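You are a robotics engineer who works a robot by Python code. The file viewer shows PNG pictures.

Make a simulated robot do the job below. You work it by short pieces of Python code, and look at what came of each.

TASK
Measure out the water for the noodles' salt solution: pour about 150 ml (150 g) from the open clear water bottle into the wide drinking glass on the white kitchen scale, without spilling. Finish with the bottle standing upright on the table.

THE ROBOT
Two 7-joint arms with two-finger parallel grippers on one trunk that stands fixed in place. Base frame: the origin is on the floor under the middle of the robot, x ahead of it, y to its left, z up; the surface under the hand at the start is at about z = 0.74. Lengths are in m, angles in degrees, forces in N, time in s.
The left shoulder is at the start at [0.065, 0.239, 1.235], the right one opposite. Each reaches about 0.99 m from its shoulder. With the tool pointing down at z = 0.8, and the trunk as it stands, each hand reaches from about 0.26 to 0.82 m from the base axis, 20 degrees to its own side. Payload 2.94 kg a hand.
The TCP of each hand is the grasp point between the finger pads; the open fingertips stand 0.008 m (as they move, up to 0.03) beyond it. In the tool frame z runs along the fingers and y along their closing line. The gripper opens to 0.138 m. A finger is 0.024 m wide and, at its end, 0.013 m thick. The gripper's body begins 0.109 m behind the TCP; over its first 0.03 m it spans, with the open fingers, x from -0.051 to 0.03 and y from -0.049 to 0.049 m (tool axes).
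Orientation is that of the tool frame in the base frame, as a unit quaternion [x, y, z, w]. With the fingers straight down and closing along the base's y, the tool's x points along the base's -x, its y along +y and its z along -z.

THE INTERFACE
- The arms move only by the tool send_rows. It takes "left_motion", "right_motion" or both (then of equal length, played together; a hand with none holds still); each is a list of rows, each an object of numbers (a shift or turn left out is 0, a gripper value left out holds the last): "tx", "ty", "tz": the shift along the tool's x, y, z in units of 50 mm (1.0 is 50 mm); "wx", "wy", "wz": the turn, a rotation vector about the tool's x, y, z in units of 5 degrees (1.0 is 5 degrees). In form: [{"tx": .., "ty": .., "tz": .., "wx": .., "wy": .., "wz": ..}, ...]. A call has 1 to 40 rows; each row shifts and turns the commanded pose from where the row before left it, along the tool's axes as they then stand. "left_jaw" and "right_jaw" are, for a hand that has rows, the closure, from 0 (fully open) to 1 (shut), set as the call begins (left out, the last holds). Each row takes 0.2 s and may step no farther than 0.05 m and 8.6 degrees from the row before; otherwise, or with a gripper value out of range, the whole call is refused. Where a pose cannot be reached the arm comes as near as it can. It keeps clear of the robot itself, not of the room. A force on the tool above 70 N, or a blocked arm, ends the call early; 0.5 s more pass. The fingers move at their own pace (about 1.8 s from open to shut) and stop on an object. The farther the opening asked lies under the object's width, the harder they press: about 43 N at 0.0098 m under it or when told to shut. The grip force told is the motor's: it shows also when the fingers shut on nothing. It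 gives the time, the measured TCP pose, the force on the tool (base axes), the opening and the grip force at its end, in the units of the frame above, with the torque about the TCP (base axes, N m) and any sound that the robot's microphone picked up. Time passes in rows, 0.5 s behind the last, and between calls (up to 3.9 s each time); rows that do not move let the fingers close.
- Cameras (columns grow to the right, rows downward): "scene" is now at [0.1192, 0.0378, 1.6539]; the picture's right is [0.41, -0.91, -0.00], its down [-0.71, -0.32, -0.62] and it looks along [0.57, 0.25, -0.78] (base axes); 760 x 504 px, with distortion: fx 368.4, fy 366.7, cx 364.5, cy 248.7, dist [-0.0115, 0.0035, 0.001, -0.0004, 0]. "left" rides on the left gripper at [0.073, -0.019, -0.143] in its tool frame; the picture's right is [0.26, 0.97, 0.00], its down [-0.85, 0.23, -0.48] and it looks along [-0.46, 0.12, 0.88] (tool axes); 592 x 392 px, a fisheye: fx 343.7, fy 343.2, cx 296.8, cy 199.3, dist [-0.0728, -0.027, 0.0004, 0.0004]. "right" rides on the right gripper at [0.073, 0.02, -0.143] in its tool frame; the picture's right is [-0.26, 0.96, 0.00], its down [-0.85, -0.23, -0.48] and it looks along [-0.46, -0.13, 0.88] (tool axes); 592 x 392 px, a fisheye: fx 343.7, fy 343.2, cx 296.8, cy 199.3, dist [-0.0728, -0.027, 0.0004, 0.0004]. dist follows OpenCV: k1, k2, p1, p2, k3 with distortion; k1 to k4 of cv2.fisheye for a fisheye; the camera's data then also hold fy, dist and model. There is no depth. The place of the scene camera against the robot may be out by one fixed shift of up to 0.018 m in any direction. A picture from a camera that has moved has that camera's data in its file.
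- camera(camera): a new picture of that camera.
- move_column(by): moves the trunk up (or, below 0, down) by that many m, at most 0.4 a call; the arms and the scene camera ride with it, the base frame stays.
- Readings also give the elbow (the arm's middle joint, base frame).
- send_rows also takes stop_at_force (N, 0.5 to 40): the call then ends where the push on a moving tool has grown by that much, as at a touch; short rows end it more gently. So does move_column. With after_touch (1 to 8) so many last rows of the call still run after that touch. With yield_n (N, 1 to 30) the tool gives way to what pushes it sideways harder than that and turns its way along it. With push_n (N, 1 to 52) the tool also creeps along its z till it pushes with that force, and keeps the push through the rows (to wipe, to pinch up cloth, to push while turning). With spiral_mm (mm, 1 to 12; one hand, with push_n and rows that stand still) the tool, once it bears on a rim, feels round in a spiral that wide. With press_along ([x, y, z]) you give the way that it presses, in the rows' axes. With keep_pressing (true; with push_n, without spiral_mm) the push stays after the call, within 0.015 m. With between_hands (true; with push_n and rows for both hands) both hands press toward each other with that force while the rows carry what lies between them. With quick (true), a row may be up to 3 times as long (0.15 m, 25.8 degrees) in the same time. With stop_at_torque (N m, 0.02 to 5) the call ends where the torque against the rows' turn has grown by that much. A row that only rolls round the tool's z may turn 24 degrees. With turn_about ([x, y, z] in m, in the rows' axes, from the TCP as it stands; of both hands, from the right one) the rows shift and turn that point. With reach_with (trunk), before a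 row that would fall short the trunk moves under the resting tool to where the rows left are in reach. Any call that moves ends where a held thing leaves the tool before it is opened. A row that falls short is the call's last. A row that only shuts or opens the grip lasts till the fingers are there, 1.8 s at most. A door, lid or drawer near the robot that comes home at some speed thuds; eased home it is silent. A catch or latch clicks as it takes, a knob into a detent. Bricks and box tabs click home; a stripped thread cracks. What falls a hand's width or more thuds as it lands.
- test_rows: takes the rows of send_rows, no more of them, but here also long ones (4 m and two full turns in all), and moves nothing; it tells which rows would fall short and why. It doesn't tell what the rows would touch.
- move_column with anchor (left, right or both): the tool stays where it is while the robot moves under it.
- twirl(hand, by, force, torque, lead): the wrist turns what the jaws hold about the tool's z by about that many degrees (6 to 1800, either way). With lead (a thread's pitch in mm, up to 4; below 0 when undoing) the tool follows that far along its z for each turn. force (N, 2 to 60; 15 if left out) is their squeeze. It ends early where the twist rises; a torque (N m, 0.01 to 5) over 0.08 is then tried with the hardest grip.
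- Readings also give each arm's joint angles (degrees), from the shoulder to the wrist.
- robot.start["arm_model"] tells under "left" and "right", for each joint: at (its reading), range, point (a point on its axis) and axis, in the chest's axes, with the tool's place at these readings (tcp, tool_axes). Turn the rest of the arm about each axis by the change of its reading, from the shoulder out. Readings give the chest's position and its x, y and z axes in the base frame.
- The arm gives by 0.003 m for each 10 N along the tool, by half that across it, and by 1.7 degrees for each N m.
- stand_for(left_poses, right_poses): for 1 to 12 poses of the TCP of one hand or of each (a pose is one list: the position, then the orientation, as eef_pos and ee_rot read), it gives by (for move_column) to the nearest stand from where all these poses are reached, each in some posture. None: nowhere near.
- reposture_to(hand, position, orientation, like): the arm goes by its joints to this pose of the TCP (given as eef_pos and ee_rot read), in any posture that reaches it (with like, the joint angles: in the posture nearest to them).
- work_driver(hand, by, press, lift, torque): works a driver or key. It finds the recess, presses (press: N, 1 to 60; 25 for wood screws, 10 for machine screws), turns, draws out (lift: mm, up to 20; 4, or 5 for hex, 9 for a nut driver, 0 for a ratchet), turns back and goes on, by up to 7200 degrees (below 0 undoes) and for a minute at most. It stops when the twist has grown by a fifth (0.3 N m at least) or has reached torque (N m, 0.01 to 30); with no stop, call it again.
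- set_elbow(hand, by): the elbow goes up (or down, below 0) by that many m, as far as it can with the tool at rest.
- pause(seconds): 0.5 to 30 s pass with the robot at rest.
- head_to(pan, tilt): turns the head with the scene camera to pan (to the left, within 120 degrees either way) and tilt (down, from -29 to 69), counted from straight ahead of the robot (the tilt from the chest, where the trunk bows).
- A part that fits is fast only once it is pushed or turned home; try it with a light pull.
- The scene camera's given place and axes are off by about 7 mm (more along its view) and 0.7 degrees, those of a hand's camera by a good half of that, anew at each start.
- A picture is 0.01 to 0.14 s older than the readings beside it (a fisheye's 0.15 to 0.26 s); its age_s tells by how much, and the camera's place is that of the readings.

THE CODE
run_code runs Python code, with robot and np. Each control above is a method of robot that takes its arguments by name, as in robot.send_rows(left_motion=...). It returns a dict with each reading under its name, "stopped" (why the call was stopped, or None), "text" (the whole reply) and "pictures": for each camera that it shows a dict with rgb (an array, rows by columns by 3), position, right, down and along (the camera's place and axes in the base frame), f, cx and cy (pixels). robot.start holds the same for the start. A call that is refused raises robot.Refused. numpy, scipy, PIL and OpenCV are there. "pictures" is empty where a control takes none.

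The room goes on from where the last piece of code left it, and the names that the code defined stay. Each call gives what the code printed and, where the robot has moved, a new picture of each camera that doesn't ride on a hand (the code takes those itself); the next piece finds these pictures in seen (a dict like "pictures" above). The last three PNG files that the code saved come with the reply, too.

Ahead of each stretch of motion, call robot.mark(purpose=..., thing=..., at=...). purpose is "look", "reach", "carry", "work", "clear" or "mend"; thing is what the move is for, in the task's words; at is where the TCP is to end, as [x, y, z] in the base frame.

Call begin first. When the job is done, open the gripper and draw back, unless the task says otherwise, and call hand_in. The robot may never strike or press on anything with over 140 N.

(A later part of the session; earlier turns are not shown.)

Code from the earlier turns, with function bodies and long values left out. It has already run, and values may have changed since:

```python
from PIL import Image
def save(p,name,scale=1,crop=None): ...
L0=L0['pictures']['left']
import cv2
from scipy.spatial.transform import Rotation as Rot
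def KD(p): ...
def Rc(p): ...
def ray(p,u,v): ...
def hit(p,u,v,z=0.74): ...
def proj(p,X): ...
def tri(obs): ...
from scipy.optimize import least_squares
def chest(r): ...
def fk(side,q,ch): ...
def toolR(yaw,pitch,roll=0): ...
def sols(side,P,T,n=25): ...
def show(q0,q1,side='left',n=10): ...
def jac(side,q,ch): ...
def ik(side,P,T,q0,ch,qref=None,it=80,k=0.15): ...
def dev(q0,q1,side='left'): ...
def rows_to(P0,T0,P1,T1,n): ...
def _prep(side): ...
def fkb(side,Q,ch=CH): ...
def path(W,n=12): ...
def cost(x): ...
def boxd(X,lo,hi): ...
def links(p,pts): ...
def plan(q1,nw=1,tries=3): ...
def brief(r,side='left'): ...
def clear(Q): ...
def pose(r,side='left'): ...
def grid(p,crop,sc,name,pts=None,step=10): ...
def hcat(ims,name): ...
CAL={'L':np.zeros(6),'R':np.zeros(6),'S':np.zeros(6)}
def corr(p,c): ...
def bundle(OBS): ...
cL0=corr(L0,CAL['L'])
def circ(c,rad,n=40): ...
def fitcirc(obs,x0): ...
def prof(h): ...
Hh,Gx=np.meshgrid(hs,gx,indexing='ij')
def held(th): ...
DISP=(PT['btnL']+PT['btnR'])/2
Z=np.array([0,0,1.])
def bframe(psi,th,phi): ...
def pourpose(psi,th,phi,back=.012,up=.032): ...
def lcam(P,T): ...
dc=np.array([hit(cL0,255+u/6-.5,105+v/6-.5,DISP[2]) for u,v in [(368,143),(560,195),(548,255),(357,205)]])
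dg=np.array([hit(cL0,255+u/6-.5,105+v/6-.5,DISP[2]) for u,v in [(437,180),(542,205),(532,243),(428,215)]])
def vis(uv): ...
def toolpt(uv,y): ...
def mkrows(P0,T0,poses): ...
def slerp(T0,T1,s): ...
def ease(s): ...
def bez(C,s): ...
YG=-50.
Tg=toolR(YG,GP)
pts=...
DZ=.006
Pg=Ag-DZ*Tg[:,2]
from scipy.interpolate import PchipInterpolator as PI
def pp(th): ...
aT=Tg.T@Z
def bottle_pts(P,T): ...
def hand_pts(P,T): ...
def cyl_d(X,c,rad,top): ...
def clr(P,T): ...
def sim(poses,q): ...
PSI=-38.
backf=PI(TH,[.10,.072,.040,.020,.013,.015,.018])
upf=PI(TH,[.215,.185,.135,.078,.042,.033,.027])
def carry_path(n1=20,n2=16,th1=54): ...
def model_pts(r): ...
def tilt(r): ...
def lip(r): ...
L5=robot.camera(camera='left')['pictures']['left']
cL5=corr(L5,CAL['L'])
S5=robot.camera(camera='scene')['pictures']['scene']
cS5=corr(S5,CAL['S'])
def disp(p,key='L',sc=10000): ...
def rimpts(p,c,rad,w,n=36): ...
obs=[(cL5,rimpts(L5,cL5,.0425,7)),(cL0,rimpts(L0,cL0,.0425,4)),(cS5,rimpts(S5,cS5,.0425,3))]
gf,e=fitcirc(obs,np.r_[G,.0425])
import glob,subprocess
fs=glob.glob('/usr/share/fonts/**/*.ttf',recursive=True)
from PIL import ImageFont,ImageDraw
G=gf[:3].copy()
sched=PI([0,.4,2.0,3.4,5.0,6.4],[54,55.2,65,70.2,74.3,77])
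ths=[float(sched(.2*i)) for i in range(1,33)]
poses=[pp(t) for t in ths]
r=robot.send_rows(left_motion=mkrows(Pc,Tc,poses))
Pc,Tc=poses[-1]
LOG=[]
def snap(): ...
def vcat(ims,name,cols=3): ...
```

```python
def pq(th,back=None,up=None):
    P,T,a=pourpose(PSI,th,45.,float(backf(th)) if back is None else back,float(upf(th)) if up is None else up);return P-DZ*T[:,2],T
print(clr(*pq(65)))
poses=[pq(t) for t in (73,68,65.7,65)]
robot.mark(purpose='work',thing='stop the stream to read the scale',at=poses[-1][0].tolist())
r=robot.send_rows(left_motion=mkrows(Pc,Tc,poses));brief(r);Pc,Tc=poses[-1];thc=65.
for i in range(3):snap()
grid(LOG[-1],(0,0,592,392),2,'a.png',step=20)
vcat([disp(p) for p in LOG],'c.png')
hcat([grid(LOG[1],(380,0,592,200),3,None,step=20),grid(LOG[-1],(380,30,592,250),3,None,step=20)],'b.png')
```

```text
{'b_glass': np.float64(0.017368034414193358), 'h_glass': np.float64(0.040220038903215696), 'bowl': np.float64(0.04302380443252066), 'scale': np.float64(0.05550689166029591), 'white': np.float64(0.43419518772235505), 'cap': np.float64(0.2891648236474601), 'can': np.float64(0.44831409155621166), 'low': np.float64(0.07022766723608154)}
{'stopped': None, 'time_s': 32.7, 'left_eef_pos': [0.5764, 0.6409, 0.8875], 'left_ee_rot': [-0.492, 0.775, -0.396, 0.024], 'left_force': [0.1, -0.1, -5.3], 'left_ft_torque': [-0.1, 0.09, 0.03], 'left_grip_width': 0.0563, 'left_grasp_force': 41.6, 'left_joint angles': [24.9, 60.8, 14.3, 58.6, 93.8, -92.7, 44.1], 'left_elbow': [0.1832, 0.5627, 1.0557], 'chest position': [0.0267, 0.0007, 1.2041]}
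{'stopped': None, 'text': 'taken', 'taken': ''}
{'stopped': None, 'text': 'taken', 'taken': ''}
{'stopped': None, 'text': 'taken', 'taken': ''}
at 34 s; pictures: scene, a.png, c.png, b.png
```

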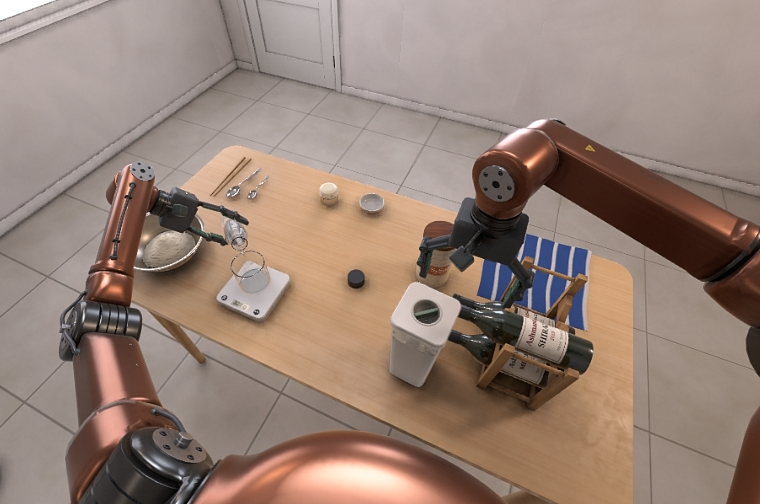

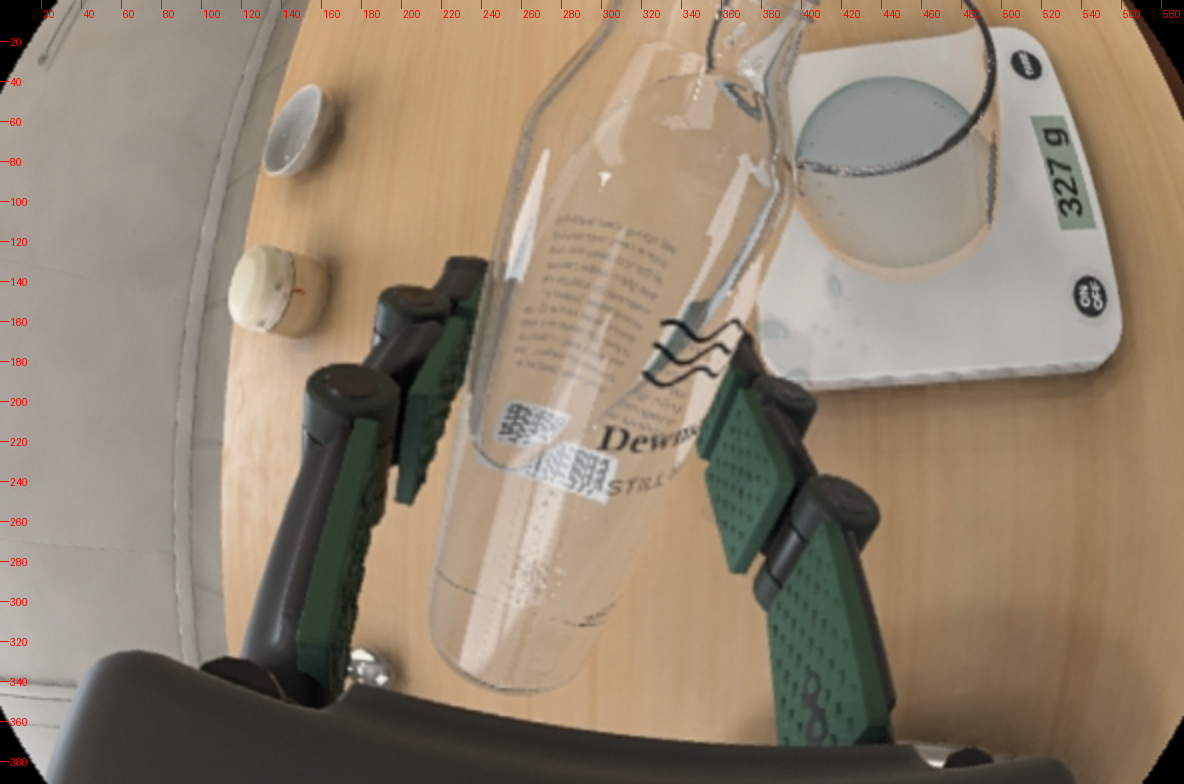

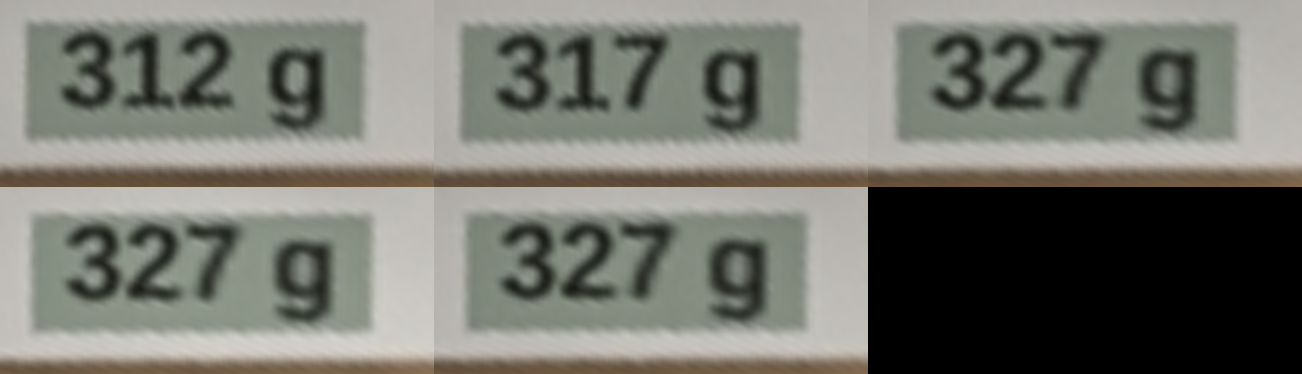

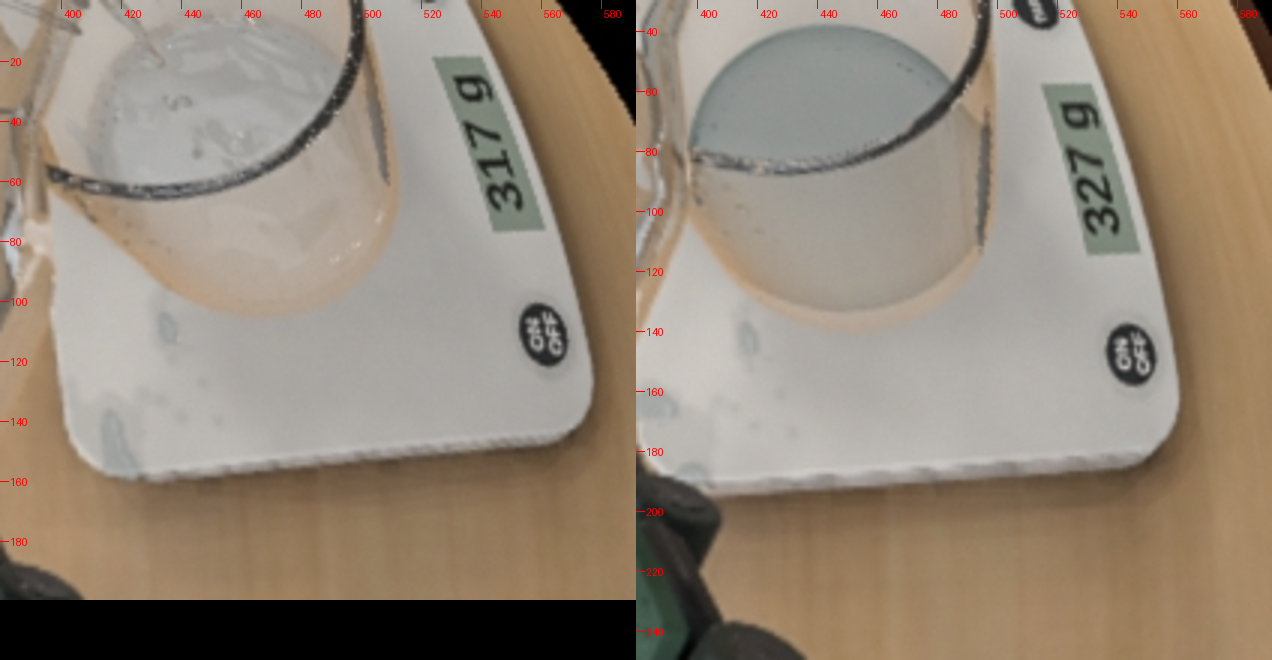

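```python
def topview(p,key='L',z=DISP[2],x=(.66,.40),y=(.70,.45),st=.0005,gain=1):
    c=corr(p,CAL[key]);ys=np.arange(y[0],y[1],-st);xs=np.arange(x[0],x[1],-st)
    Y,X=np.meshgrid(ys,xs);uv=proj(c,np.c_[X.ravel(),Y.ravel(),np.full(X.size,z)]).astype('float32')
    o=cv2.remap(p['rgb'].astype('uint8'),uv[:,0].reshape(X.shape),uv[:,1].reshape(X.shape),cv2.INTER_CUBIC).astype(float)
    return Image.fromarray(np.clip((o-160)*gain+160,0,255).astype('uint8'))
S6=seen['scene']
vcat([topview(p,gain=2) for p in (L5,LOG[0],LOG[1],LOG[2],LOG[4])]+[topview(S6,'S',gain=2)],'a.png')
hcat([grid(S5,(200,205,300,325),6,None),grid(S6,(200,205,300,325),6,None)],'b.png')
```

```text
at 34 s; pictures: a.png, b.png
```

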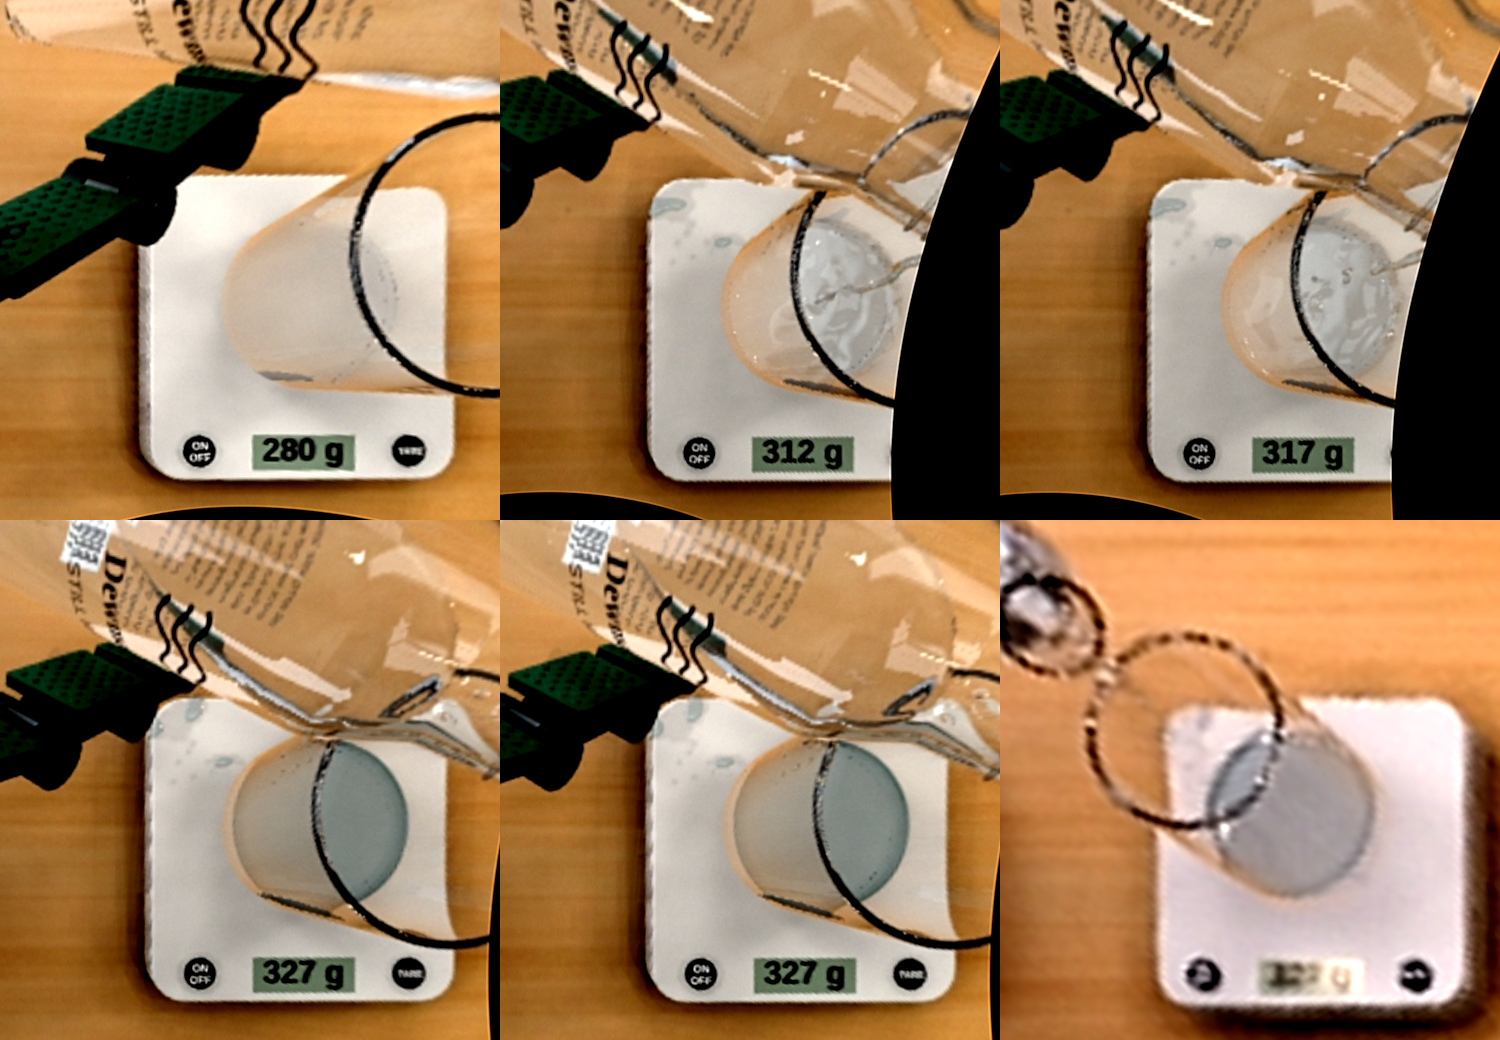

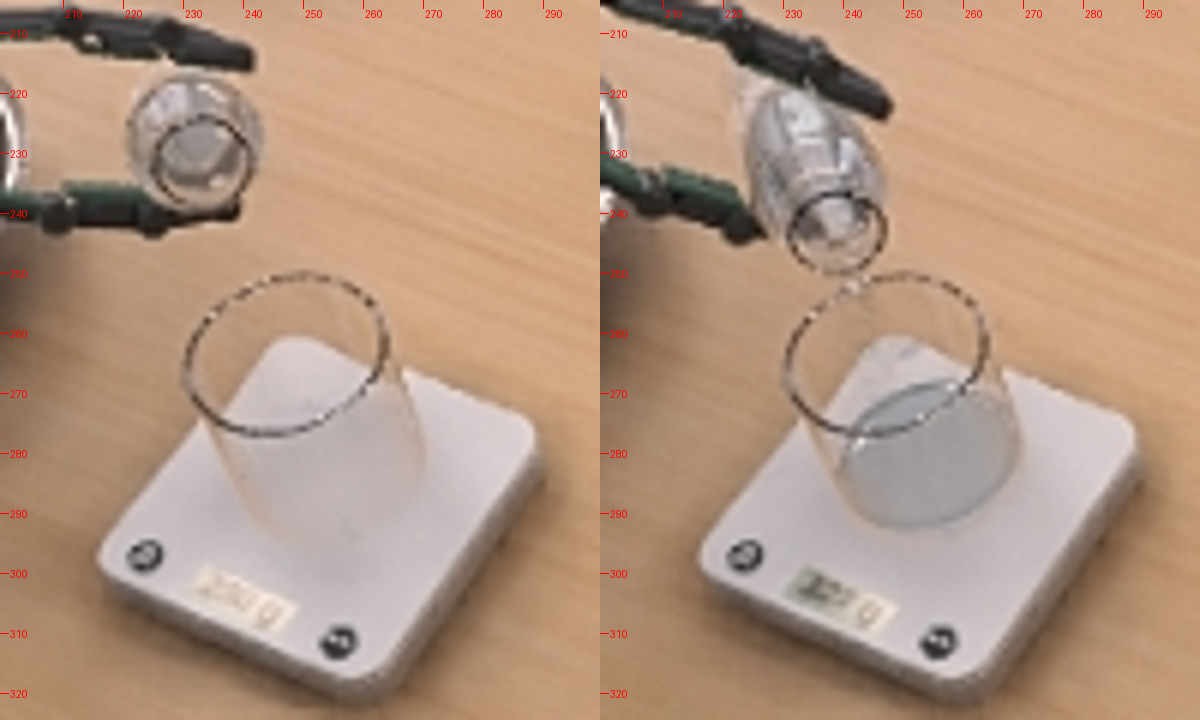

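```python
try:
    import matplotlib;print(matplotlib.__file__,glob.glob(matplotlib.get_data_path()+'/fonts/ttf/*Bold.ttf'))
except Exception as ex:print(ex)
def lcd(p):
    im=np.array(topview(p,x=(.452,.410),y=(.585,.505),st=.0002)).astype('float32')
    g=im.mean(2);wh=np.median(g[:25])
    m=((im[...,1]-im[...,0]>5)|(g<wh*.6))&(im[...,0]-im[...,2]<18)&(g>8)
    m=cv2.morphologyEx(m.astype('uint8'),cv2.MORPH_CLOSE,np.ones((9,9)));m=cv2.morphologyEx(m,cv2.MORPH_OPEN,np.ones((15,15)))
    n,lab,st,_=cv2.connectedComponentsWithStats(m);k=1+st[1:,4].argmax();ys,xs=np.nonzero(lab==k)
    x0,y0,y1=np.percentile(xs,.5),np.percentile(ys,1),np.percentile(ys,99)
    M=np.array([[1,0,x0],[0,(y1-y0)/86,y0]],'float32')
    o=cv2.warpAffine(g,M,(165,86),flags=cv2.INTER_LINEAR|cv2.WARP_INVERSE_MAP)
    return o
smp=[(L5,'280'),(LOG[0],'312'),(LOG[1],'317'),(LOG[2],'327'),(LOG[4],'327')]
vcat([Image.fromarray(lcd(p).astype('uint8')).convert('RGB').resize((495,258)) for p,_ in smp],'a.png')
print('landing',hit(corr(LOG[0],CAL['L']),455,45,.787)-G)
```

```text
No module named 'matplotlib'
landing [ 0.0009  0.0005 -0.0787]
at 34 s; pictures: a.png
```

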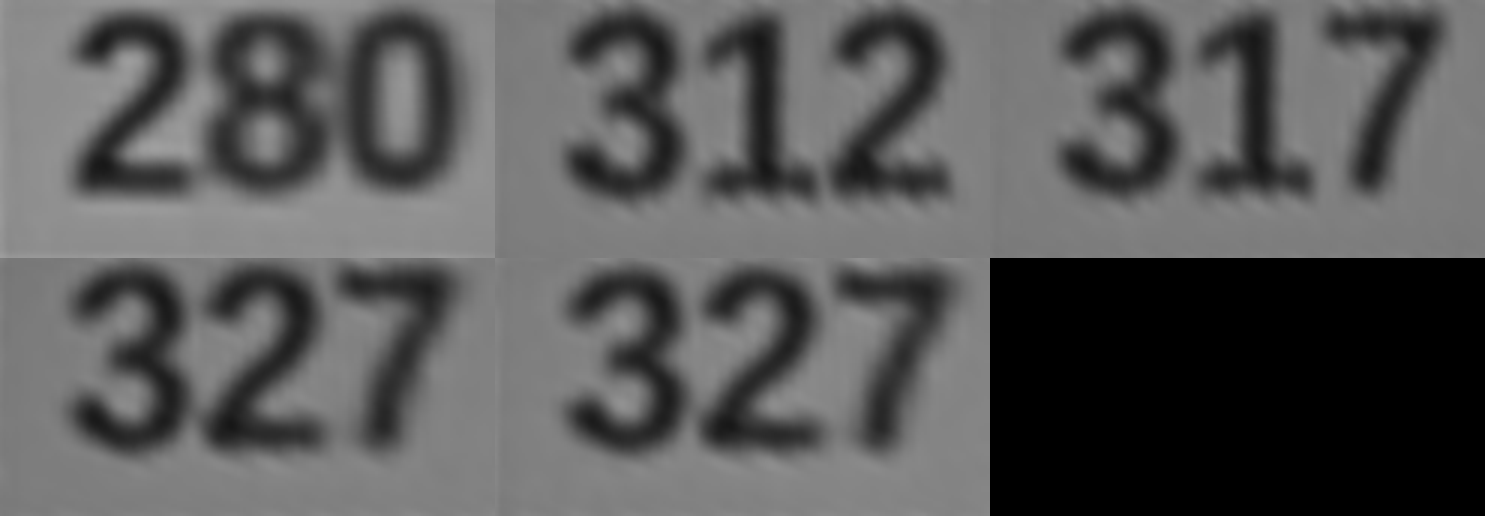

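```python
def draw(dg_):
    s=4;im=np.zeros((74*s,50*s),'uint8');ox,oy=3,6;t=10*s
    P=lambda x,y:(int((x+ox)*s),int((y+oy)*s))
    L=lambda a,b,tt=t:cv2.line(im,P(*a),P(*b),255,tt)
    E=lambda c,r,a,b:cv2.ellipse(im,P(*c),(int(r[0]*s),int(r[1]*s)),0,a,b,255,t)
    if dg_==0:E((22,31),(14,26.5),0,360)
    if dg_==1:L((24,4),(24,57));L((22,5),(8,14));L((8,57),(38,57))
    if dg_==2:E((22,18),(13,13),190,385);L((34,24),(8,54));L((8,57),(37,57))
    if dg_==3:E((22,17),(13,12),195,450);E((22,44),(14,13.5),270,525);L((18,30),(24,30))
    if dg_==4:L((31,4),(31,58));L((28,4),(4,44),8*s);L((4,45),(40,45),9*s)
    if dg_==5:L((11,4.5),(35,4.5));L((10.5,5),(9,30));E((22,41),(14.5,16),220,520)
    if dg_==6:E((23,42),(13,15.5),0,360);E((23,31),(14.5,26.5),130,325)
    if dg_==9:E((21,20),(13,15.5),0,360);E((21,31),(14.5,26.5),-50,145)
    if dg_==7:L((7,5),(37,5));L((37,6),(23,32));L((23,32),(18,58))
    if dg_==8:E((22,17),(12.5,12.5),0,360);E((22,44),(14,14),0,360)
    return cv2.GaussianBlur(cv2.resize(im,(50,74),interpolation=cv2.INTER_AREA).astype('float32'),(0,0),2.6)[:,3:-3]
TPL=[draw(i) for i in range(10)]
def ocr(p,lo=270,hi=499):
    o=lcd(p);o=cv2.copyMakeBorder(np.percentile(o,80)-o,12,4,0,12,cv2.BORDER_CONSTANT,value=0).astype('float32')
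    sc=np.zeros((3,10))
    for k in range(3):
        x=int(22+44.3*k);w=o[3:3+74+12,x-6:x+44+6]
        for d in range(10):sc[k,d]=cv2.matchTemplate(w,TPL[d],cv2.TM_CCOEFF_NORMED).max()
    c=np.arange(lo,hi+1);s=sc[0,c//100]+sc[1,c//10%10]+sc[2,c%10];i=np.argsort(-s)
    return int(c[i[0]]),round(float(s[i[0]]/3),3),int(c[i[1]]),round(float(s[i[0]]-s[i[1]]),3)
for p,t in smp:print(t,ocr(p))
Image.fromarray(255-np.hstack(TPL).astype('uint8')).resize((1320,222)).save('a.png')
# weir model
def make(rb,rn,h0):
    pr=lambda h:np.interp(h,[0,.160,.170,.188,.2135],[rb,rb,rb-.0015,rn,rn])
    dV=2*np.sqrt(np.maximum(pr(Hh)**2-Gx**2,0))*.5*(Hh>h0)
    T_=np.arange(60,92,1.);Hd=np.linspace(-.02,.025,46);tab=np.zeros((len(T_),len(Hd)))
    for i,th in enumerate(T_):
        t=np.radians(th);z=(Hh*np.cos(t)-Gx*np.sin(t)-(.2135*np.cos(t)-rn*np.sin(t))).ravel();o=np.argsort(z);tab[i]=np.interp(Hd,z[o],np.cumsum(dV.ravel()[o]))
    def head(th,V):
        i=min(int(th-60),len(T_)-2);f=th-60-i;return np.interp(V,tab[i]*(1-f)+tab[i+1]*f,Hd)
    hh=np.linspace(0,.025,51);Qt=[]
    for h in hh:
        y=np.linspace(0,h,60);Qt.append(np.trapezoid(2*np.sqrt(np.maximum(2*rn*y-y*y,0))*np.sqrt(19.62*np.maximum(h-y,0)),y)*1e6)
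    return lambda th,V:np.interp(head(max(th,60),V),hh,Qt),dV[Hh<.163].sum()
def run(Q,C,V0,tk,thk,T,dt=.02,lag=.33):
    ts=np.arange(0,T,dt);m=0;M=[];F=[]
    for t in ts:
        q=C*Q(np.interp(t-lag,tk,thk)-.28,V0-m);m+=q*dt;M.append(m);F.append(q)
    return ts,np.array(M),np.array(F)
tk=np.r_[np.arange(0,33)*.2,8.5+np.arange(5)*.2];thk=np.r_[54,ths,77,73,68,65.7,65]   # t=0 at 22.9 s
MOD=[]
for rb,rn in ((.0255,.016),(.0265,.0165),(.0275,.0175)):
    Q,Vf=make(rb,rn,.006)
    for dl in (0.15,.4):
        def f(x):
            ts,M,F=run(Q,x[1],x[0],tk,thk,10);return [np.interp(7.05-dl,ts,M)-32,np.interp(7.6-dl,ts,M)-37,M[-1]-46.7,(x[1]-.62)*3]
        s=least_squares(f,[Vf,.6],diff_step=1e-2);MOD.append((Q,s.x[1],s.x[0],dl));print(rb,rn,dl,round(Vf),s.x,np.round(s.fun,1))
```

```text
280 (280, 0.953, 290, 0.125)
312 (312, 0.975, 313, 0.297)
317 (317, 0.971, 312, 0.284)
327 (327, 0.97, 322, 0.269)
327 (327, 0.97, 322, 0.271)
0.0255 0.016 0.15 320 [336.5321   0.4803] [ 0.7  0.5 -1.2 -0.4]
0.0255 0.016 0.4 320 [334.9796   0.6008] [-0.5  0.2  0.3 -0.1]
0.0265 0.0165 0.15 346 [355.1956   0.5278] [ 0.2  0.4 -0.6 -0.3]
0.0265 0.0165 0.4 346 [353.7011   0.655 ] [-1.2  0.1  1.1  0.1]
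0.0275 0.0175 0.15 373 [370.2087   0.6123] [-0.6  0.3  0.2 -0. ]
0.0275 0.0175 0.4 373 [369.6685   0.7167] [-2.2 -0.1  2.2  0.3]
at 34 s; pictures: a.png
```

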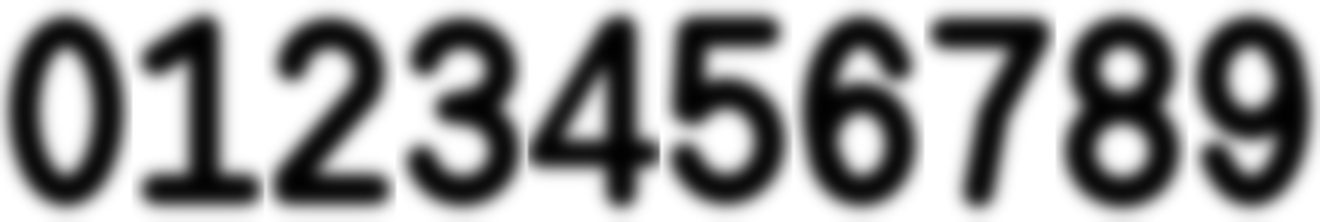

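```python
tk2=[0,.4,.8,1.2,1.6,2.4,4.0];th2=[65,67.5,72.5,77,79,80.6,82.8]
s2=PI(tk2,th2);ths2=[float(s2(.2*i)) for i in range(1,21)]
for Q,C,V0,dl in MOD:
    ts,M,F=run(Q,C,V0-47,np.arange(21)*.2,[65]+ths2,11)
    print([(t,int(47+np.interp(t,ts,M)),int(np.interp(t,ts,F))) for t in (1.4,1.6,2,3,4,4.5,5,6,7,8,10)])
def pr_(th,phi,back,up):
    P,T,a=pourpose(PSI,th,phi,back,up);return P-DZ*T[:,2],T
for th,back,up in [(65,.013,.0425),(72,-.006,.042),(77,-.006,.036),(83,-.003,.031),(78,-.011,.036),(72,-.012,.042),(66,-.012,.05)]:
    print(th,[(phi,int(vis(proj(lcam(*pr_(th,phi,back,up)),dg))),int(vis(proj(lcam(*pr_(th,phi,back,up)),dc)))) for phi in (40,42,45,48)],{k:round(float(v),3) for k,v in clr(*pr_(th,45,back,up)).items()})
```

```text
[(1.4, 47, 0), (1.6, 47, 4), (2, 51, 10), (3, 64, 15), (4, 81, 17), (4.5, 90, 16), (5, 98, 13), (6, 109, 9), (7, 117, 6), (8, 122, 5), (10, 130, 3)]
[(1.4, 47, 0), (1.6, 47, 5), (2, 51, 12), (3, 67, 17), (4, 85, 19), (4.5, 95, 17), (5, 102, 13), (6, 113, 8), (7, 121, 6), (8, 126, 4), (10, 134, 2)]
[(1.4, 47, 1), (1.6, 47, 5), (2, 51, 12), (3, 67, 18), (4, 87, 20), (4.5, 97, 18), (5, 105, 14), (6, 117, 9), (7, 125, 7), (8, 131, 5), (10, 140, 3)]
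[(1.4, 47, 0), (1.6, 47, 6), (2, 52, 14), (3, 70, 19), (4, 91, 21), (4.5, 101, 19), (5, 110, 14), (6, 122, 9), (7, 130, 6), (8, 135, 4), (10, 143, 2)]
[(1.4, 47, 1), (1.6, 47, 6), (2, 52, 15), (3, 72, 21), (4, 94, 23), (4.5, 106, 20), (5, 115, 16), (6, 128, 10), (7, 136, 7), (8, 143, 5), (10, 151, 3)]
[(1.4, 47, 1), (1.6, 47, 7), (2, 53, 17), (3, 74, 23), (4, 98, 24), (4.5, 110, 21), (5, 119, 16), (6, 132, 10), (7, 140, 6), (8, 146, 5), (10, 154, 2)]
65 [(40, 33, 28), (42, 38, 33), (45, 46, 41), (48, 54, 46)] {'b_glass': 0.016, 'h_glass': 0.04, 'bowl': 0.043, 'scale': 0.054, 'white': 0.434, 'cap': 0.288, 'can': 0.448, 'low': 0.069}
72 [(40, 33, 28), (42, 38, 33), (45, 46, 41), (48, 54, 43)] {'b_glass': 0.015, 'h_glass': 0.03, 'bowl': 0.048, 'scale': 0.064, 'white': 0.418, 'cap': 0.281, 'can': 0.44, 'low': 0.092}
77 [(40, 28, 23), (42, 33, 28), (45, 41, 32), (48, 49, 27)] {'b_glass': 0.014, 'h_glass': 0.035, 'bowl': 0.052, 'scale': 0.068, 'white': 0.417, 'cap': 0.278, 'can': 0.439, 'low': 0.102}
83 [(40, 22, 17), (42, 27, 16), (45, 34, 12), (48, 29, 7)] {'b_glass': 0.015, 'h_glass': 0.043, 'bowl': 0.059, 'scale': 0.075, 'white': 0.418, 'cap': 0.276, 'can': 0.44, 'low': 0.109}
78 [(40, 29, 24), (42, 34, 29), (45, 42, 33), (48, 50, 29)] {'b_glass': 0.014, 'h_glass': 0.031, 'bowl': 0.054, 'scale': 0.069, 'white': 0.413, 'cap': 0.276, 'can': 0.437, 'low': 0.104}
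72 [(40, 36, 31), (42, 41, 36), (45, 48, 43), (48, 56, 48)] {'b_glass': 0.013, 'h_glass': 0.024, 'bowl': 0.049, 'scale': 0.064, 'white': 0.413, 'cap': 0.279, 'can': 0.438, 'low': 0.092}
66 [(40, 43, 39), (42, 48, 44), (45, 56, 51), (48, 64, 59)] {'b_glass': 0.013, 'h_glass': 0.018, 'bowl': 0.048, 'scale': 0.061, 'white': 0.414, 'cap': 0.282, 'can': 0.438, 'low': 0.08}
at 34 s; pictures: none, as the robot has not moved
```

```python
s2=PI([0,.4,.8,1.2,1.6,2.4,3.2],[65,67.5,72.5,77,79.2,81.1,82.4]);ths2=[float(s2(.2*i)) for i in range(1,17)]
def th_next(m): return float(np.clip(84.7-(m-88)/20,83.0,85.8))
def simctl(mod,cam,scale=1):
    Q,C,V0,dl=mod;C*=scale;tk=list(np.arange(17)*.2);th=[65]+ths2;t=3.7+cam/3
    def read(t):
        ts,M,F=run(Q,C,V0-47,tk,th,t+.01);return int(round(47+np.interp(t-.2-dl,ts,M))),F[-1]
    log=[];m,_=read(t+cam/3);t+=cam;log.append(m);T2=th_next(m);t+=cam/3
    tk+=list(t+np.arange(4)*.2);th+=list(np.linspace(82.4,T2,4));t+=1.1+cam/3;prev=None
    for i in range(12):
        m,fl=read(t+cam/3);t+=cam;log.append(m);D=8 if prev is None else m-prev;prev=m
        rem=150-(m+1.75*D)
        if rem<D*.9: k=int(np.clip(round(rem/(D*.38)),0,2));break
    t+=cam/3+.2*k;tk+=list(t+np.arange(5)*.2);th+=[T2,T2-4,T2-8,T2-10.3,T2-11]
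    ts,M,F=run(Q,C,V0-47,tk,th,t+2);return round(T2,1),log,k,round(fl),round(47+M[-1]),round(F.max())
for mod in MOD:
    for cam in (.45,.6):print(cam,simctl(mod,cam))
```

```text
0.45 (85.1, [80, 112, 122, 131], 1, 15, 149, 29)
0.6 (85.0, [82, 115, 128], 0, 15, 146, 26)
0.45 (85.2, [78, 110, 123], 1, 19, 151, 32)
0.6 (85.0, [81, 114, 129], 0, 15, 152, 29)
0.45 (84.9, [85, 119, 130], 0, 18, 149, 29)
0.6 (84.8, [87, 123, 135], 0, 15, 153, 27)
0.45 (85.0, [83, 117, 131], 0, 19, 156, 32)
0.6 (84.8, [86, 122, 137], 0, 15, 159, 29)
0.45 (84.5, [92, 129], 2, 22, 157, 29)
0.6 (84.4, [95, 133], 1, 19, 157, 26)
0.45 (84.7, [89, 127, 140], 0, 18, 165, 32)
0.6 (84.5, [92, 132], 1, 20, 164, 28)
at 34 s; pictures: none, as the robot has not moved
```

```python
def simctl(mod,cam,scale=1):
    Q,C,V0,dl=mod;C*=scale;tk=list(np.arange(17)*.2);th=[65]+ths2;t=3.7+cam/3
    def read(t):
        ts,M,F=run(Q,C,V0-47,tk,th,t+.01);return int(round(47+np.interp(t-.2-dl,ts,M))),F[-1]
    log=[];m,_=read(t+cam/3);t+=cam;log.append(m);T2=th_next(m);t+=cam/3
    tk+=list(t+np.arange(4)*.2);th+=list(np.linspace(82.4,T2,4));t+=1.1+cam/3;prev=None
    for i in range(12):
        m,fl=read(t+cam/3);t+=cam;log.append(m);D=11 if prev is None else m-prev;prev=m
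        rem=150-(m+1.8*D)
        if rem<D*.75 or D<=3: k=int(np.clip(round(rem/(max(D,1)*.35)),0,2));break
    t+=cam/3+.2*k;tk+=list(t+np.arange(5)*.2);th+=[T2,T2-4,T2-8,T2-10.3,T2-11]
    ts,M,F=run(Q,C,V0-47,tk,th,t+2);return round(T2,1),log,k,round(fl),round(47+M[-1]),round(F.max())
def th_next(m): return float(np.clip(84.4-(m-85)/13,83.0,85.3))
for mod in MOD:
    for cam in (.45,.6):print(cam,simctl(mod,cam))
```

```text
0.45 (84.8, [80, 110, 120, 128, 134, 140], 0, 10, 151, 26)
0.6 (84.6, [82, 114, 125], 1, 14, 143, 23)
0.45 (84.9, [78, 109, 122], 1, 17, 148, 29)
0.6 (84.7, [81, 114, 127], 0, 14, 148, 26)
0.45 (84.4, [85, 117, 127], 1, 16, 146, 25)
0.6 (84.2, [87, 121, 131], 0, 13, 147, 22)
0.45 (84.6, [83, 117, 128], 1, 17, 153, 28)
0.6 (84.3, [86, 121, 133], 0, 13, 153, 24)
0.45 (83.9, [92, 126], 1, 18, 147, 26)
0.6 (83.6, [95, 129], 0, 15, 146, 26)
0.45 (84.1, [89, 126], 1, 19, 154, 28)
0.6 (83.9, [92, 130], 0, 16, 153, 28)
at 34 s; pictures: none, as the robot has not moved
```

```python
bk=PI([65,67.5,72.5,77,80,83,86],[.013,.005,-.008,-.008,-.003,-.001,-.001]);uf=PI([65,72,77,83,86],[.0425,.042,.036,.031,.030])
def p2(th): return pr_(th,45,float(bk(th)),float(uf(th)))
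def go(ps,pre=0):
    global Pc,Tc,r
    r=robot.send_rows(left_motion=[{}]*pre+mkrows(Pc,Tc,ps));Pc,Tc=ps[-1]
    print('t',r['time_s'],'tilt',round(tilt(r),2),'lip',lip(r)-G,r['stopped']);return r['stopped']
LOG2=[]
def read():
    p=robot.camera(camera='left')['pictures']['left'];LOG2.append(p)
    try:o=ocr(p,320,470)
    except Exception as ex:o=(0,0,0,0)
    print('read',o,o[0]-280);return (o[0]-280) if o[1]>.82 else None
def cut(T2,k=0):
    return go([pr_(T2-4,45,-.008,.033),pr_(T2-8,45,-.015,.038),pr_(T2-10.3,45,-.018,.042),pr_(T2-11,45,-.018,.043)],k)
robot.mark(purpose='work',thing='pour water from the bottle into the glass until the scale shows 430 g',at=p2(84.5)[0].tolist())
T2=82.4;k=0
try:
    st=go([p2(t) for t in ths2])
    m=read() if st is None else None
    if m is not None and 55<m<112:
        T2=th_next(m);st=go([p2(t) for t in np.linspace(82.4,T2,4)[1:]]);prev=None;last=m
        for i in range(14):
            m=read() if st is None else None
            if m is None or m<last-1: k=0;break
            D=10.5 if prev is None else m-prev;prev=last=m;rem=150.5-(m+1.8*D)
            if D<=4 and rem>7:
                T2+=min(1.2,.4+rem/40);st=go([p2((T2*2-.6)/2),p2(T2)]);prev=None;continue
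            if rem<D*.75 or D<=3: k=int(np.clip(round(rem/(max(D,1)*.35)),0,2));break
finally:
    print('cut',T2,k);cut(T2,k);thc=T2-11
read();read()
vcat([disp(p) for p in LOG2],'c.png')
grid(LOG2[1],(0,0,592,392),2,'a.png',step=20)
vcat([topview(p,gain=2) for p in (LOG[4],LOG2[0],LOG2[-1])],'b.png')
```

```text
t 37.4 tilt 82.32 lip [-0.0004 -0.0006  0.0315] None
read (376, 0.964, 378, 0.093) 96
t 39.1 tilt 83.45 lip [-0.0001 -0.0017  0.0306] None
read (403, 0.968, 463, 0.17) 123
read (411, 0.977, 413, 0.336) 131
cut 83.55384615384617 2
t 41.8 tilt 72.7 lip [-0.0115 -0.0141  0.0434] None
read (425, 0.973, 426, 0.162) 145
read (425, 0.971, 426, 0.161) 145
at 43 s; pictures: scene, c.png, a.png, b.png
```

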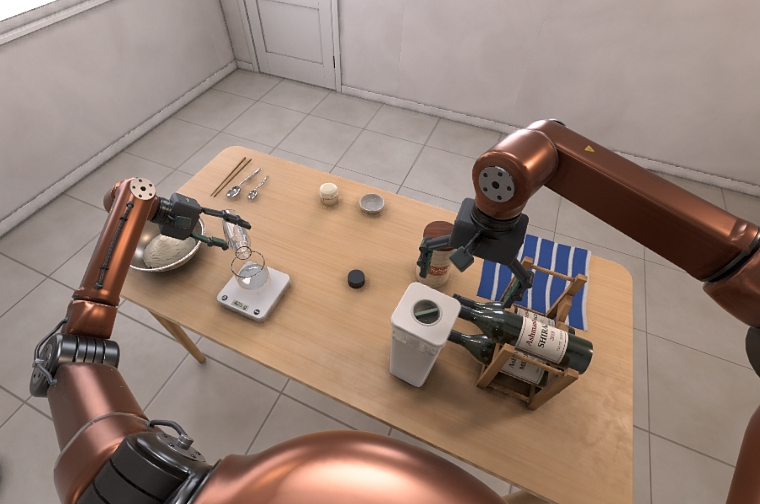

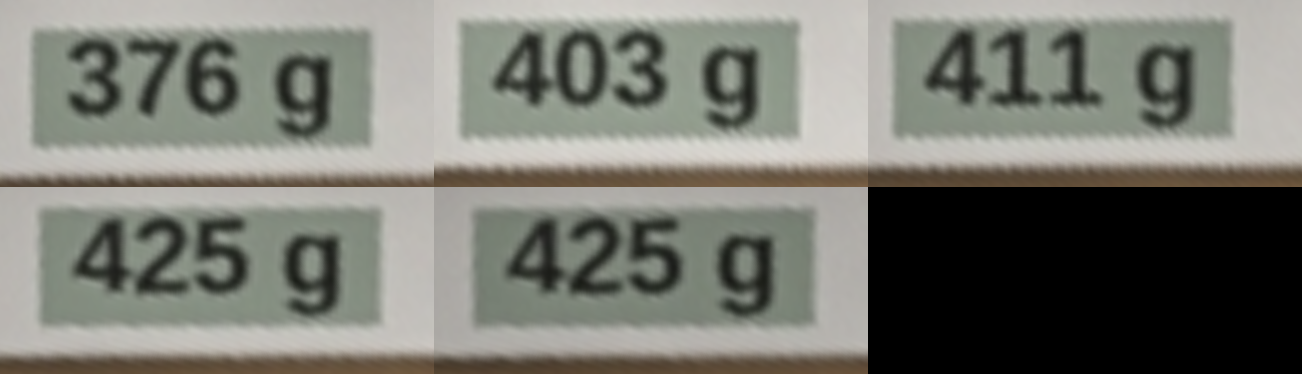

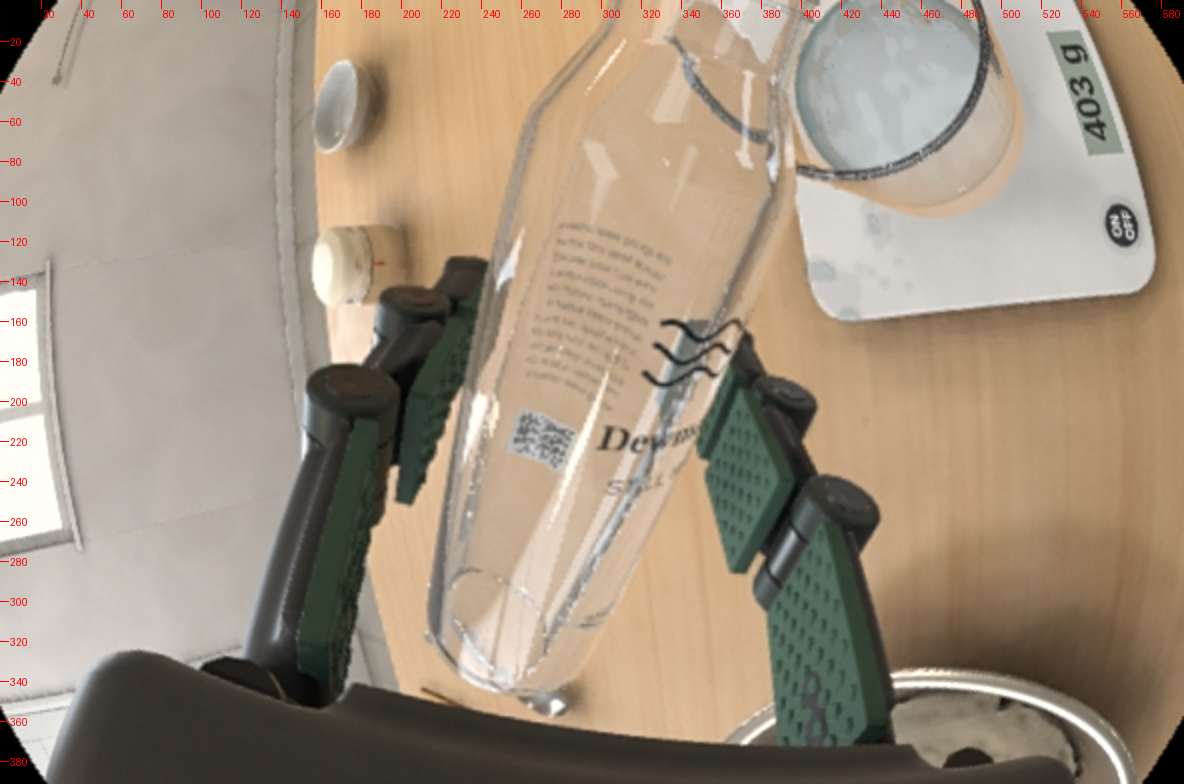

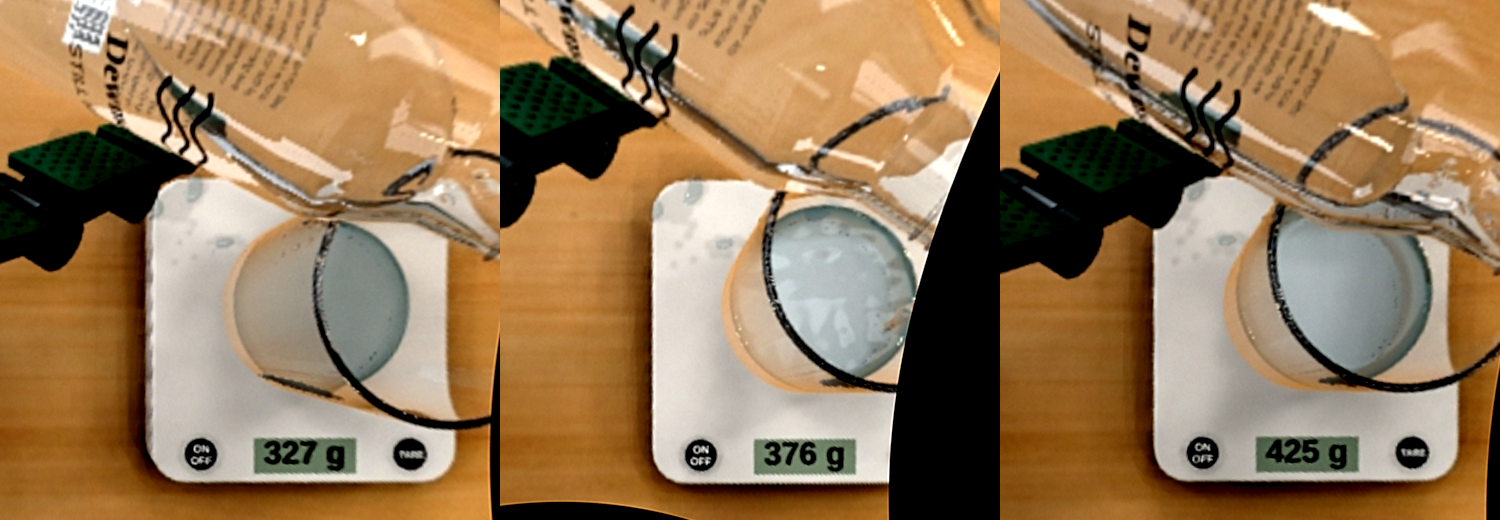

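```python
th0=thc
bR=PI([0,20,40,55,64,th0],[.10,.072,.040,.014,-.006,-.018]);uR=PI([0,20,40,55,64,th0],[.215,.185,.138,.092,.064,.043]);fR=PI([0,20,40,55,64,th0],[-12,-5,10,27,38,45])
Pu2,Tu2=pr_(0,-12,.10,.215);Pend=Pg+[0,0,.007]
N=32;poses=[]
for i in range(1,N+1):
    th=th0*(1-ease(min(i/17,1)));P,T=pr_(th,float(fR(th)),float(bR(th)),float(uR(th)))
    s=ease(np.clip((i-12)/(N-12),0,1))
    dP=bez([Pu2,np.array([.685,.49,.985]),np.array([.62,.26,.985]),Pg+[0,0,.10],Pend],s)-Pu2
    yaw=(YG-(PSI+12))*ease(np.clip(s/.85,0,1))
    poses.append((P+dP,Rot.from_euler('z',yaw,degrees=True).as_matrix()@T))
print(poses[-1][0],np.abs(poses[-1][1]-Tg).max())
rows=mkrows(Pc,Tc,poses);print(max(np.linalg.norm([w['wx'],w['wy'],w['wz']])*5 for w in rows),max(np.linalg.norm([w['tx'],w['ty'],w['tz']])*.05 for w in rows))
sim(poses,np.array(r['left_joint angles']))
print({k:round(float(min(clr(*p)[k] for p in poses)),3) for k in clr(*poses[0])})
print(robot.test_rows(left_motion=rows)['text'])
```

```text
[0.5978 0.1638 0.8576] 3.3306690738754696e-16
9.38299608256237 0.04792602005953367
1 [0.56  0.62  0.902] tilt 69.8 [ 14.  60.  20.  75.  96. -87.  49.] 0.0 {'b_glass': 0.016, 'h_glass': 0.018, 'bowl': 0.05, 'scale': 0.066, 'white': 0.412, 'cap': 0.282, 'can': 0.437, 'low': 0.092}
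3 [0.566 0.627 0.907] tilt 62.4 [ 17.  59.  22.  66. 100. -90.  49.] 0.0 {'b_glass': 0.029, 'h_glass': 0.018, 'bowl': 0.048, 'scale': 0.071, 'white': 0.422, 'cap': 0.293, 'can': 0.443, 'low': 0.087}
5 [0.575 0.64  0.921] tilt 51.8 [ 20.  57.  27.  56. 107. -90.  51.] 0.0 {'b_glass': 0.056, 'h_glass': 0.027, 'bowl': 0.047, 'scale': 0.086, 'white': 0.441, 'cap': 0.309, 'can': 0.455, 'low': 0.088}
7 [0.579 0.646 0.939] tilt 39.5 [ 16.  54.  33.  58. 113. -85.  63.] 0.0 {'b_glass': 0.076, 'h_glass': 0.05, 'bowl': 0.047, 'scale': 0.083, 'white': 0.459, 'cap': 0.312, 'can': 0.47, 'low': 0.094}
9 [0.581 0.648 0.954] tilt 26.8 [ 10.  50.  36.  67. 116. -75.  79.] 0.0 {'b_glass': 0.083, 'h_glass': 0.064, 'bowl': 0.054, 'scale': 0.077, 'white': 0.475, 'cap': 0.316, 'can': 0.468, 'low': 0.102}
11 [0.58  0.647 0.965] tilt 15.1 [  5.  49.  36.  75. 117. -67.  94.] 0.0 {'b_glass': 0.075, 'h_glass': 0.078, 'bowl': 0.061, 'scale': 0.077, 'white': 0.472, 'cap': 0.32, 'can': 0.464, 'low': 0.111}
13 [0.59  0.628 0.974] tilt 6.0 [  2.  49.  34.  84. 115. -58. 109.] 0.0 {'b_glass': 0.054, 'h_glass': 0.082, 'bowl': 0.09, 'scale': 0.086, 'white': 0.454, 'cap': 0.297, 'can': 0.443, 'low': 0.121}
15 [0.612 0.575 0.98 ] tilt 0.7 [  1.  49.  28.  93. 112. -50. 121.] 0.0 {'b_glass': 0.04, 'h_glass': 0.074, 'bowl': 0.11, 'scale': 0.094, 'white': 0.407, 'cap': 0.241, 'can': 0.387, 'low': 0.129}
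17 [0.63  0.497 0.981] tilt 0.0 [  1.  49.  20. 102. 106. -42. 128.] 0.0 {'b_glass': 0.064, 'h_glass': 0.076, 'bowl': 0.138, 'scale': 0.099, 'white': 0.335, 'cap': 0.171, 'can': 0.309, 'low': 0.13}
19 [0.634 0.403 0.978] tilt 0.0 [  2.  48.  12. 110. 100. -37. 134.] 0.0 {'b_glass': 0.123, 'h_glass': 0.068, 'bowl': 0.173, 'scale': 0.107, 'white': 0.247, 'cap': 0.106, 'can': 0.226, 'low': 0.127}
21 [0.627 0.311 0.968] tilt 0.0 [  4.  46.   4. 116.  94. -34. 138.] 0.0 {'b_glass': 0.195, 'h_glass': 0.076, 'bowl': 0.216, 'scale': 0.146, 'white': 0.16, 'cap': 0.085, 'can': 0.161, 'low': 0.117}
23 [0.614 0.238 0.949] tilt 0.0 [  5.  43.  -4. 118.  90. -33. 139.] 0.0 {'b_glass': 0.258, 'h_glass': 0.078, 'bowl': 0.255, 'scale': 0.135, 'white': 0.092, 'cap': 0.07, 'can': 0.113, 'low': 0.099}
25 [0.604 0.192 0.923] tilt 0.0 [  6.  40.  -9. 118.  88. -33. 136.] 0.0 {'b_glass': 0.299, 'h_glass': 0.077, 'bowl': 0.283, 'scale': 0.115, 'white': 0.053, 'cap': 0.078, 'can': 0.089, 'low': 0.072}
27 [0.599 0.17  0.893] tilt 0.0 [  5.  37. -11. 116.  87. -31. 133.] 0.0 {'b_glass': 0.319, 'h_glass': 0.086, 'bowl': 0.296, 'scale': 0.097, 'white': 0.035, 'cap': 0.089, 'can': 0.078, 'low': 0.042}
29 [0.598 0.164 0.868] tilt 0.0 [  5.  35. -12. 113.  90. -31. 128.] 0.0 {'b_glass': 0.324, 'h_glass': 0.082, 'bowl': 0.296, 'scale': 0.081, 'white': 0.031, 'cap': 0.08, 'can': 0.076, 'low': 0.017}
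31 [0.598 0.164 0.858] tilt 0.0 [  5.  35. -12. 112.  91. -31. 125.] 0.0 {'b_glass': 0.324, 'h_glass': 0.079, 'bowl': 0.295, 'scale': 0.072, 'white': 0.03, 'cap': 0.074, 'can': 0.076, 'low': 0.007}
{'b_glass': 0.013, 'h_glass': 0.018, 'bowl': 0.047, 'scale': 0.066, 'white': 0.03, 'cap': 0.07, 'can': 0.076, 'low': 0.007}
every row is in reach
at 43 s; pictures: scene
```

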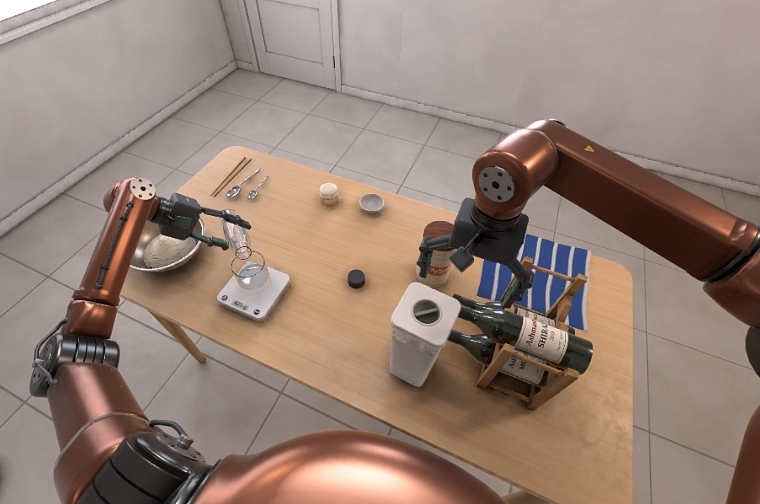

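```python
bR=PI([0,20,40,55,64,th0],[.10,.072,.040,.017,.001,-.018]);uR=PI([0,20,40,55,64,th0],[.215,.185,.14,.098,.072,.043])
N=36;poses=[]
for i in range(1,N+1):
    th=th0*(1-ease(min(i/20,1)));P,T=pr_(th,float(fR(th)),float(bR(th)),float(uR(th)))
    s=ease(np.clip((i-15)/(N-15),0,1))
    dP=bez([Pu2,np.array([.685,.49,.985]),np.array([.62,.26,.985]),Pg+[0,0,.10],Pend],s)-Pu2
    yaw=(YG-(PSI+12))*ease(np.clip(s/.85,0,1))
    poses.append((P+dP,Rot.from_euler('z',yaw,degrees=True).as_matrix()@T))
rows=mkrows(Pc,Tc,poses);mx=max(np.linalg.norm([w['wx'],w['wy'],w['wz']])*5 for w in rows)
cl={k:round(float(min(clr(*p)[k] for p in poses)),3) for k in clr(*poses[0])};print(mx,cl)
assert mx<8.5 and cl['h_glass']>.018 and cl['b_glass']>.012 and robot.test_rows(left_motion=rows)['text']=='every row is in reach'
robot.mark(purpose='carry',thing='water bottle, back upright on the table',at=Pg.tolist())
r=robot.send_rows(left_motion=rows);brief(r);Pc,Tc=poses[-1]
if r['stopped'] is None:
    ps=[(Pend-Z*.002*i,Tg) for i in range(1,6)]
    r=robot.send_rows(left_motion=mkrows(Pc,Tc,ps),stop_at_force=3.5);brief(r)
L7=robot.camera(camera='left')['pictures']['left']
grid(L7,(0,0,592,392),2,'a.png',proj(corr(L7,CAL['L']),pts),step=20)
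```

```text
7.956425874990028 {'b_glass': 0.014, 'h_glass': 0.02, 'bowl': 0.047, 'scale': 0.066, 'white': 0.03, 'cap': 0.069, 'can': 0.076, 'low': 0.007}
{'stopped': None, 'time_s': 51.0, 'left_eef_pos': [0.5976, 0.1634, 0.8584], 'left_ee_rot': [0.673, -0.315, 0.606, 0.283], 'left_force': [0.4, 0.7, -5.0], 'left_ft_torque': [0.01, 0.02, -0.02], 'left_grip_width': 0.0563, 'left_grasp_force': 42.0, 'left_joint angles': [4.9, 35.1, -12.6, 112.4, 91.0, -31.1, 125.3], 'left_elbow': [0.0864, 0.4573, 0.8962], 'chest position': [0.0263, 0.0011, 1.2057]}
{'stopped': "stopped in row 5 (left hand): the force on the tool changed by as much as was asked; the commanded pose now lies on the row's line, as far along as the tool got", 'time_s': 52.8, 'left_eef_pos': [0.5974, 0.1632, 0.8512], 'left_ee_rot': [0.674, -0.314, 0.606, 0.282], 'left_force': [-0.3, -1.2, -2.1], 'left_ft_torque': [-0.07, 0.03, 0.01], 'left_grip_width': 0.0563, 'left_grasp_force': 42.1, 'left_joint angles': [4.8, 34.4, -12.4, 111.1, 92.6, -31.5, 122.9], 'left_elbow': [0.0863, 0.4526, 0.8906], 'chest position': [0.0261, 0.0011, 1.2057]}
at 53 s; pictures: scene, a.png
```

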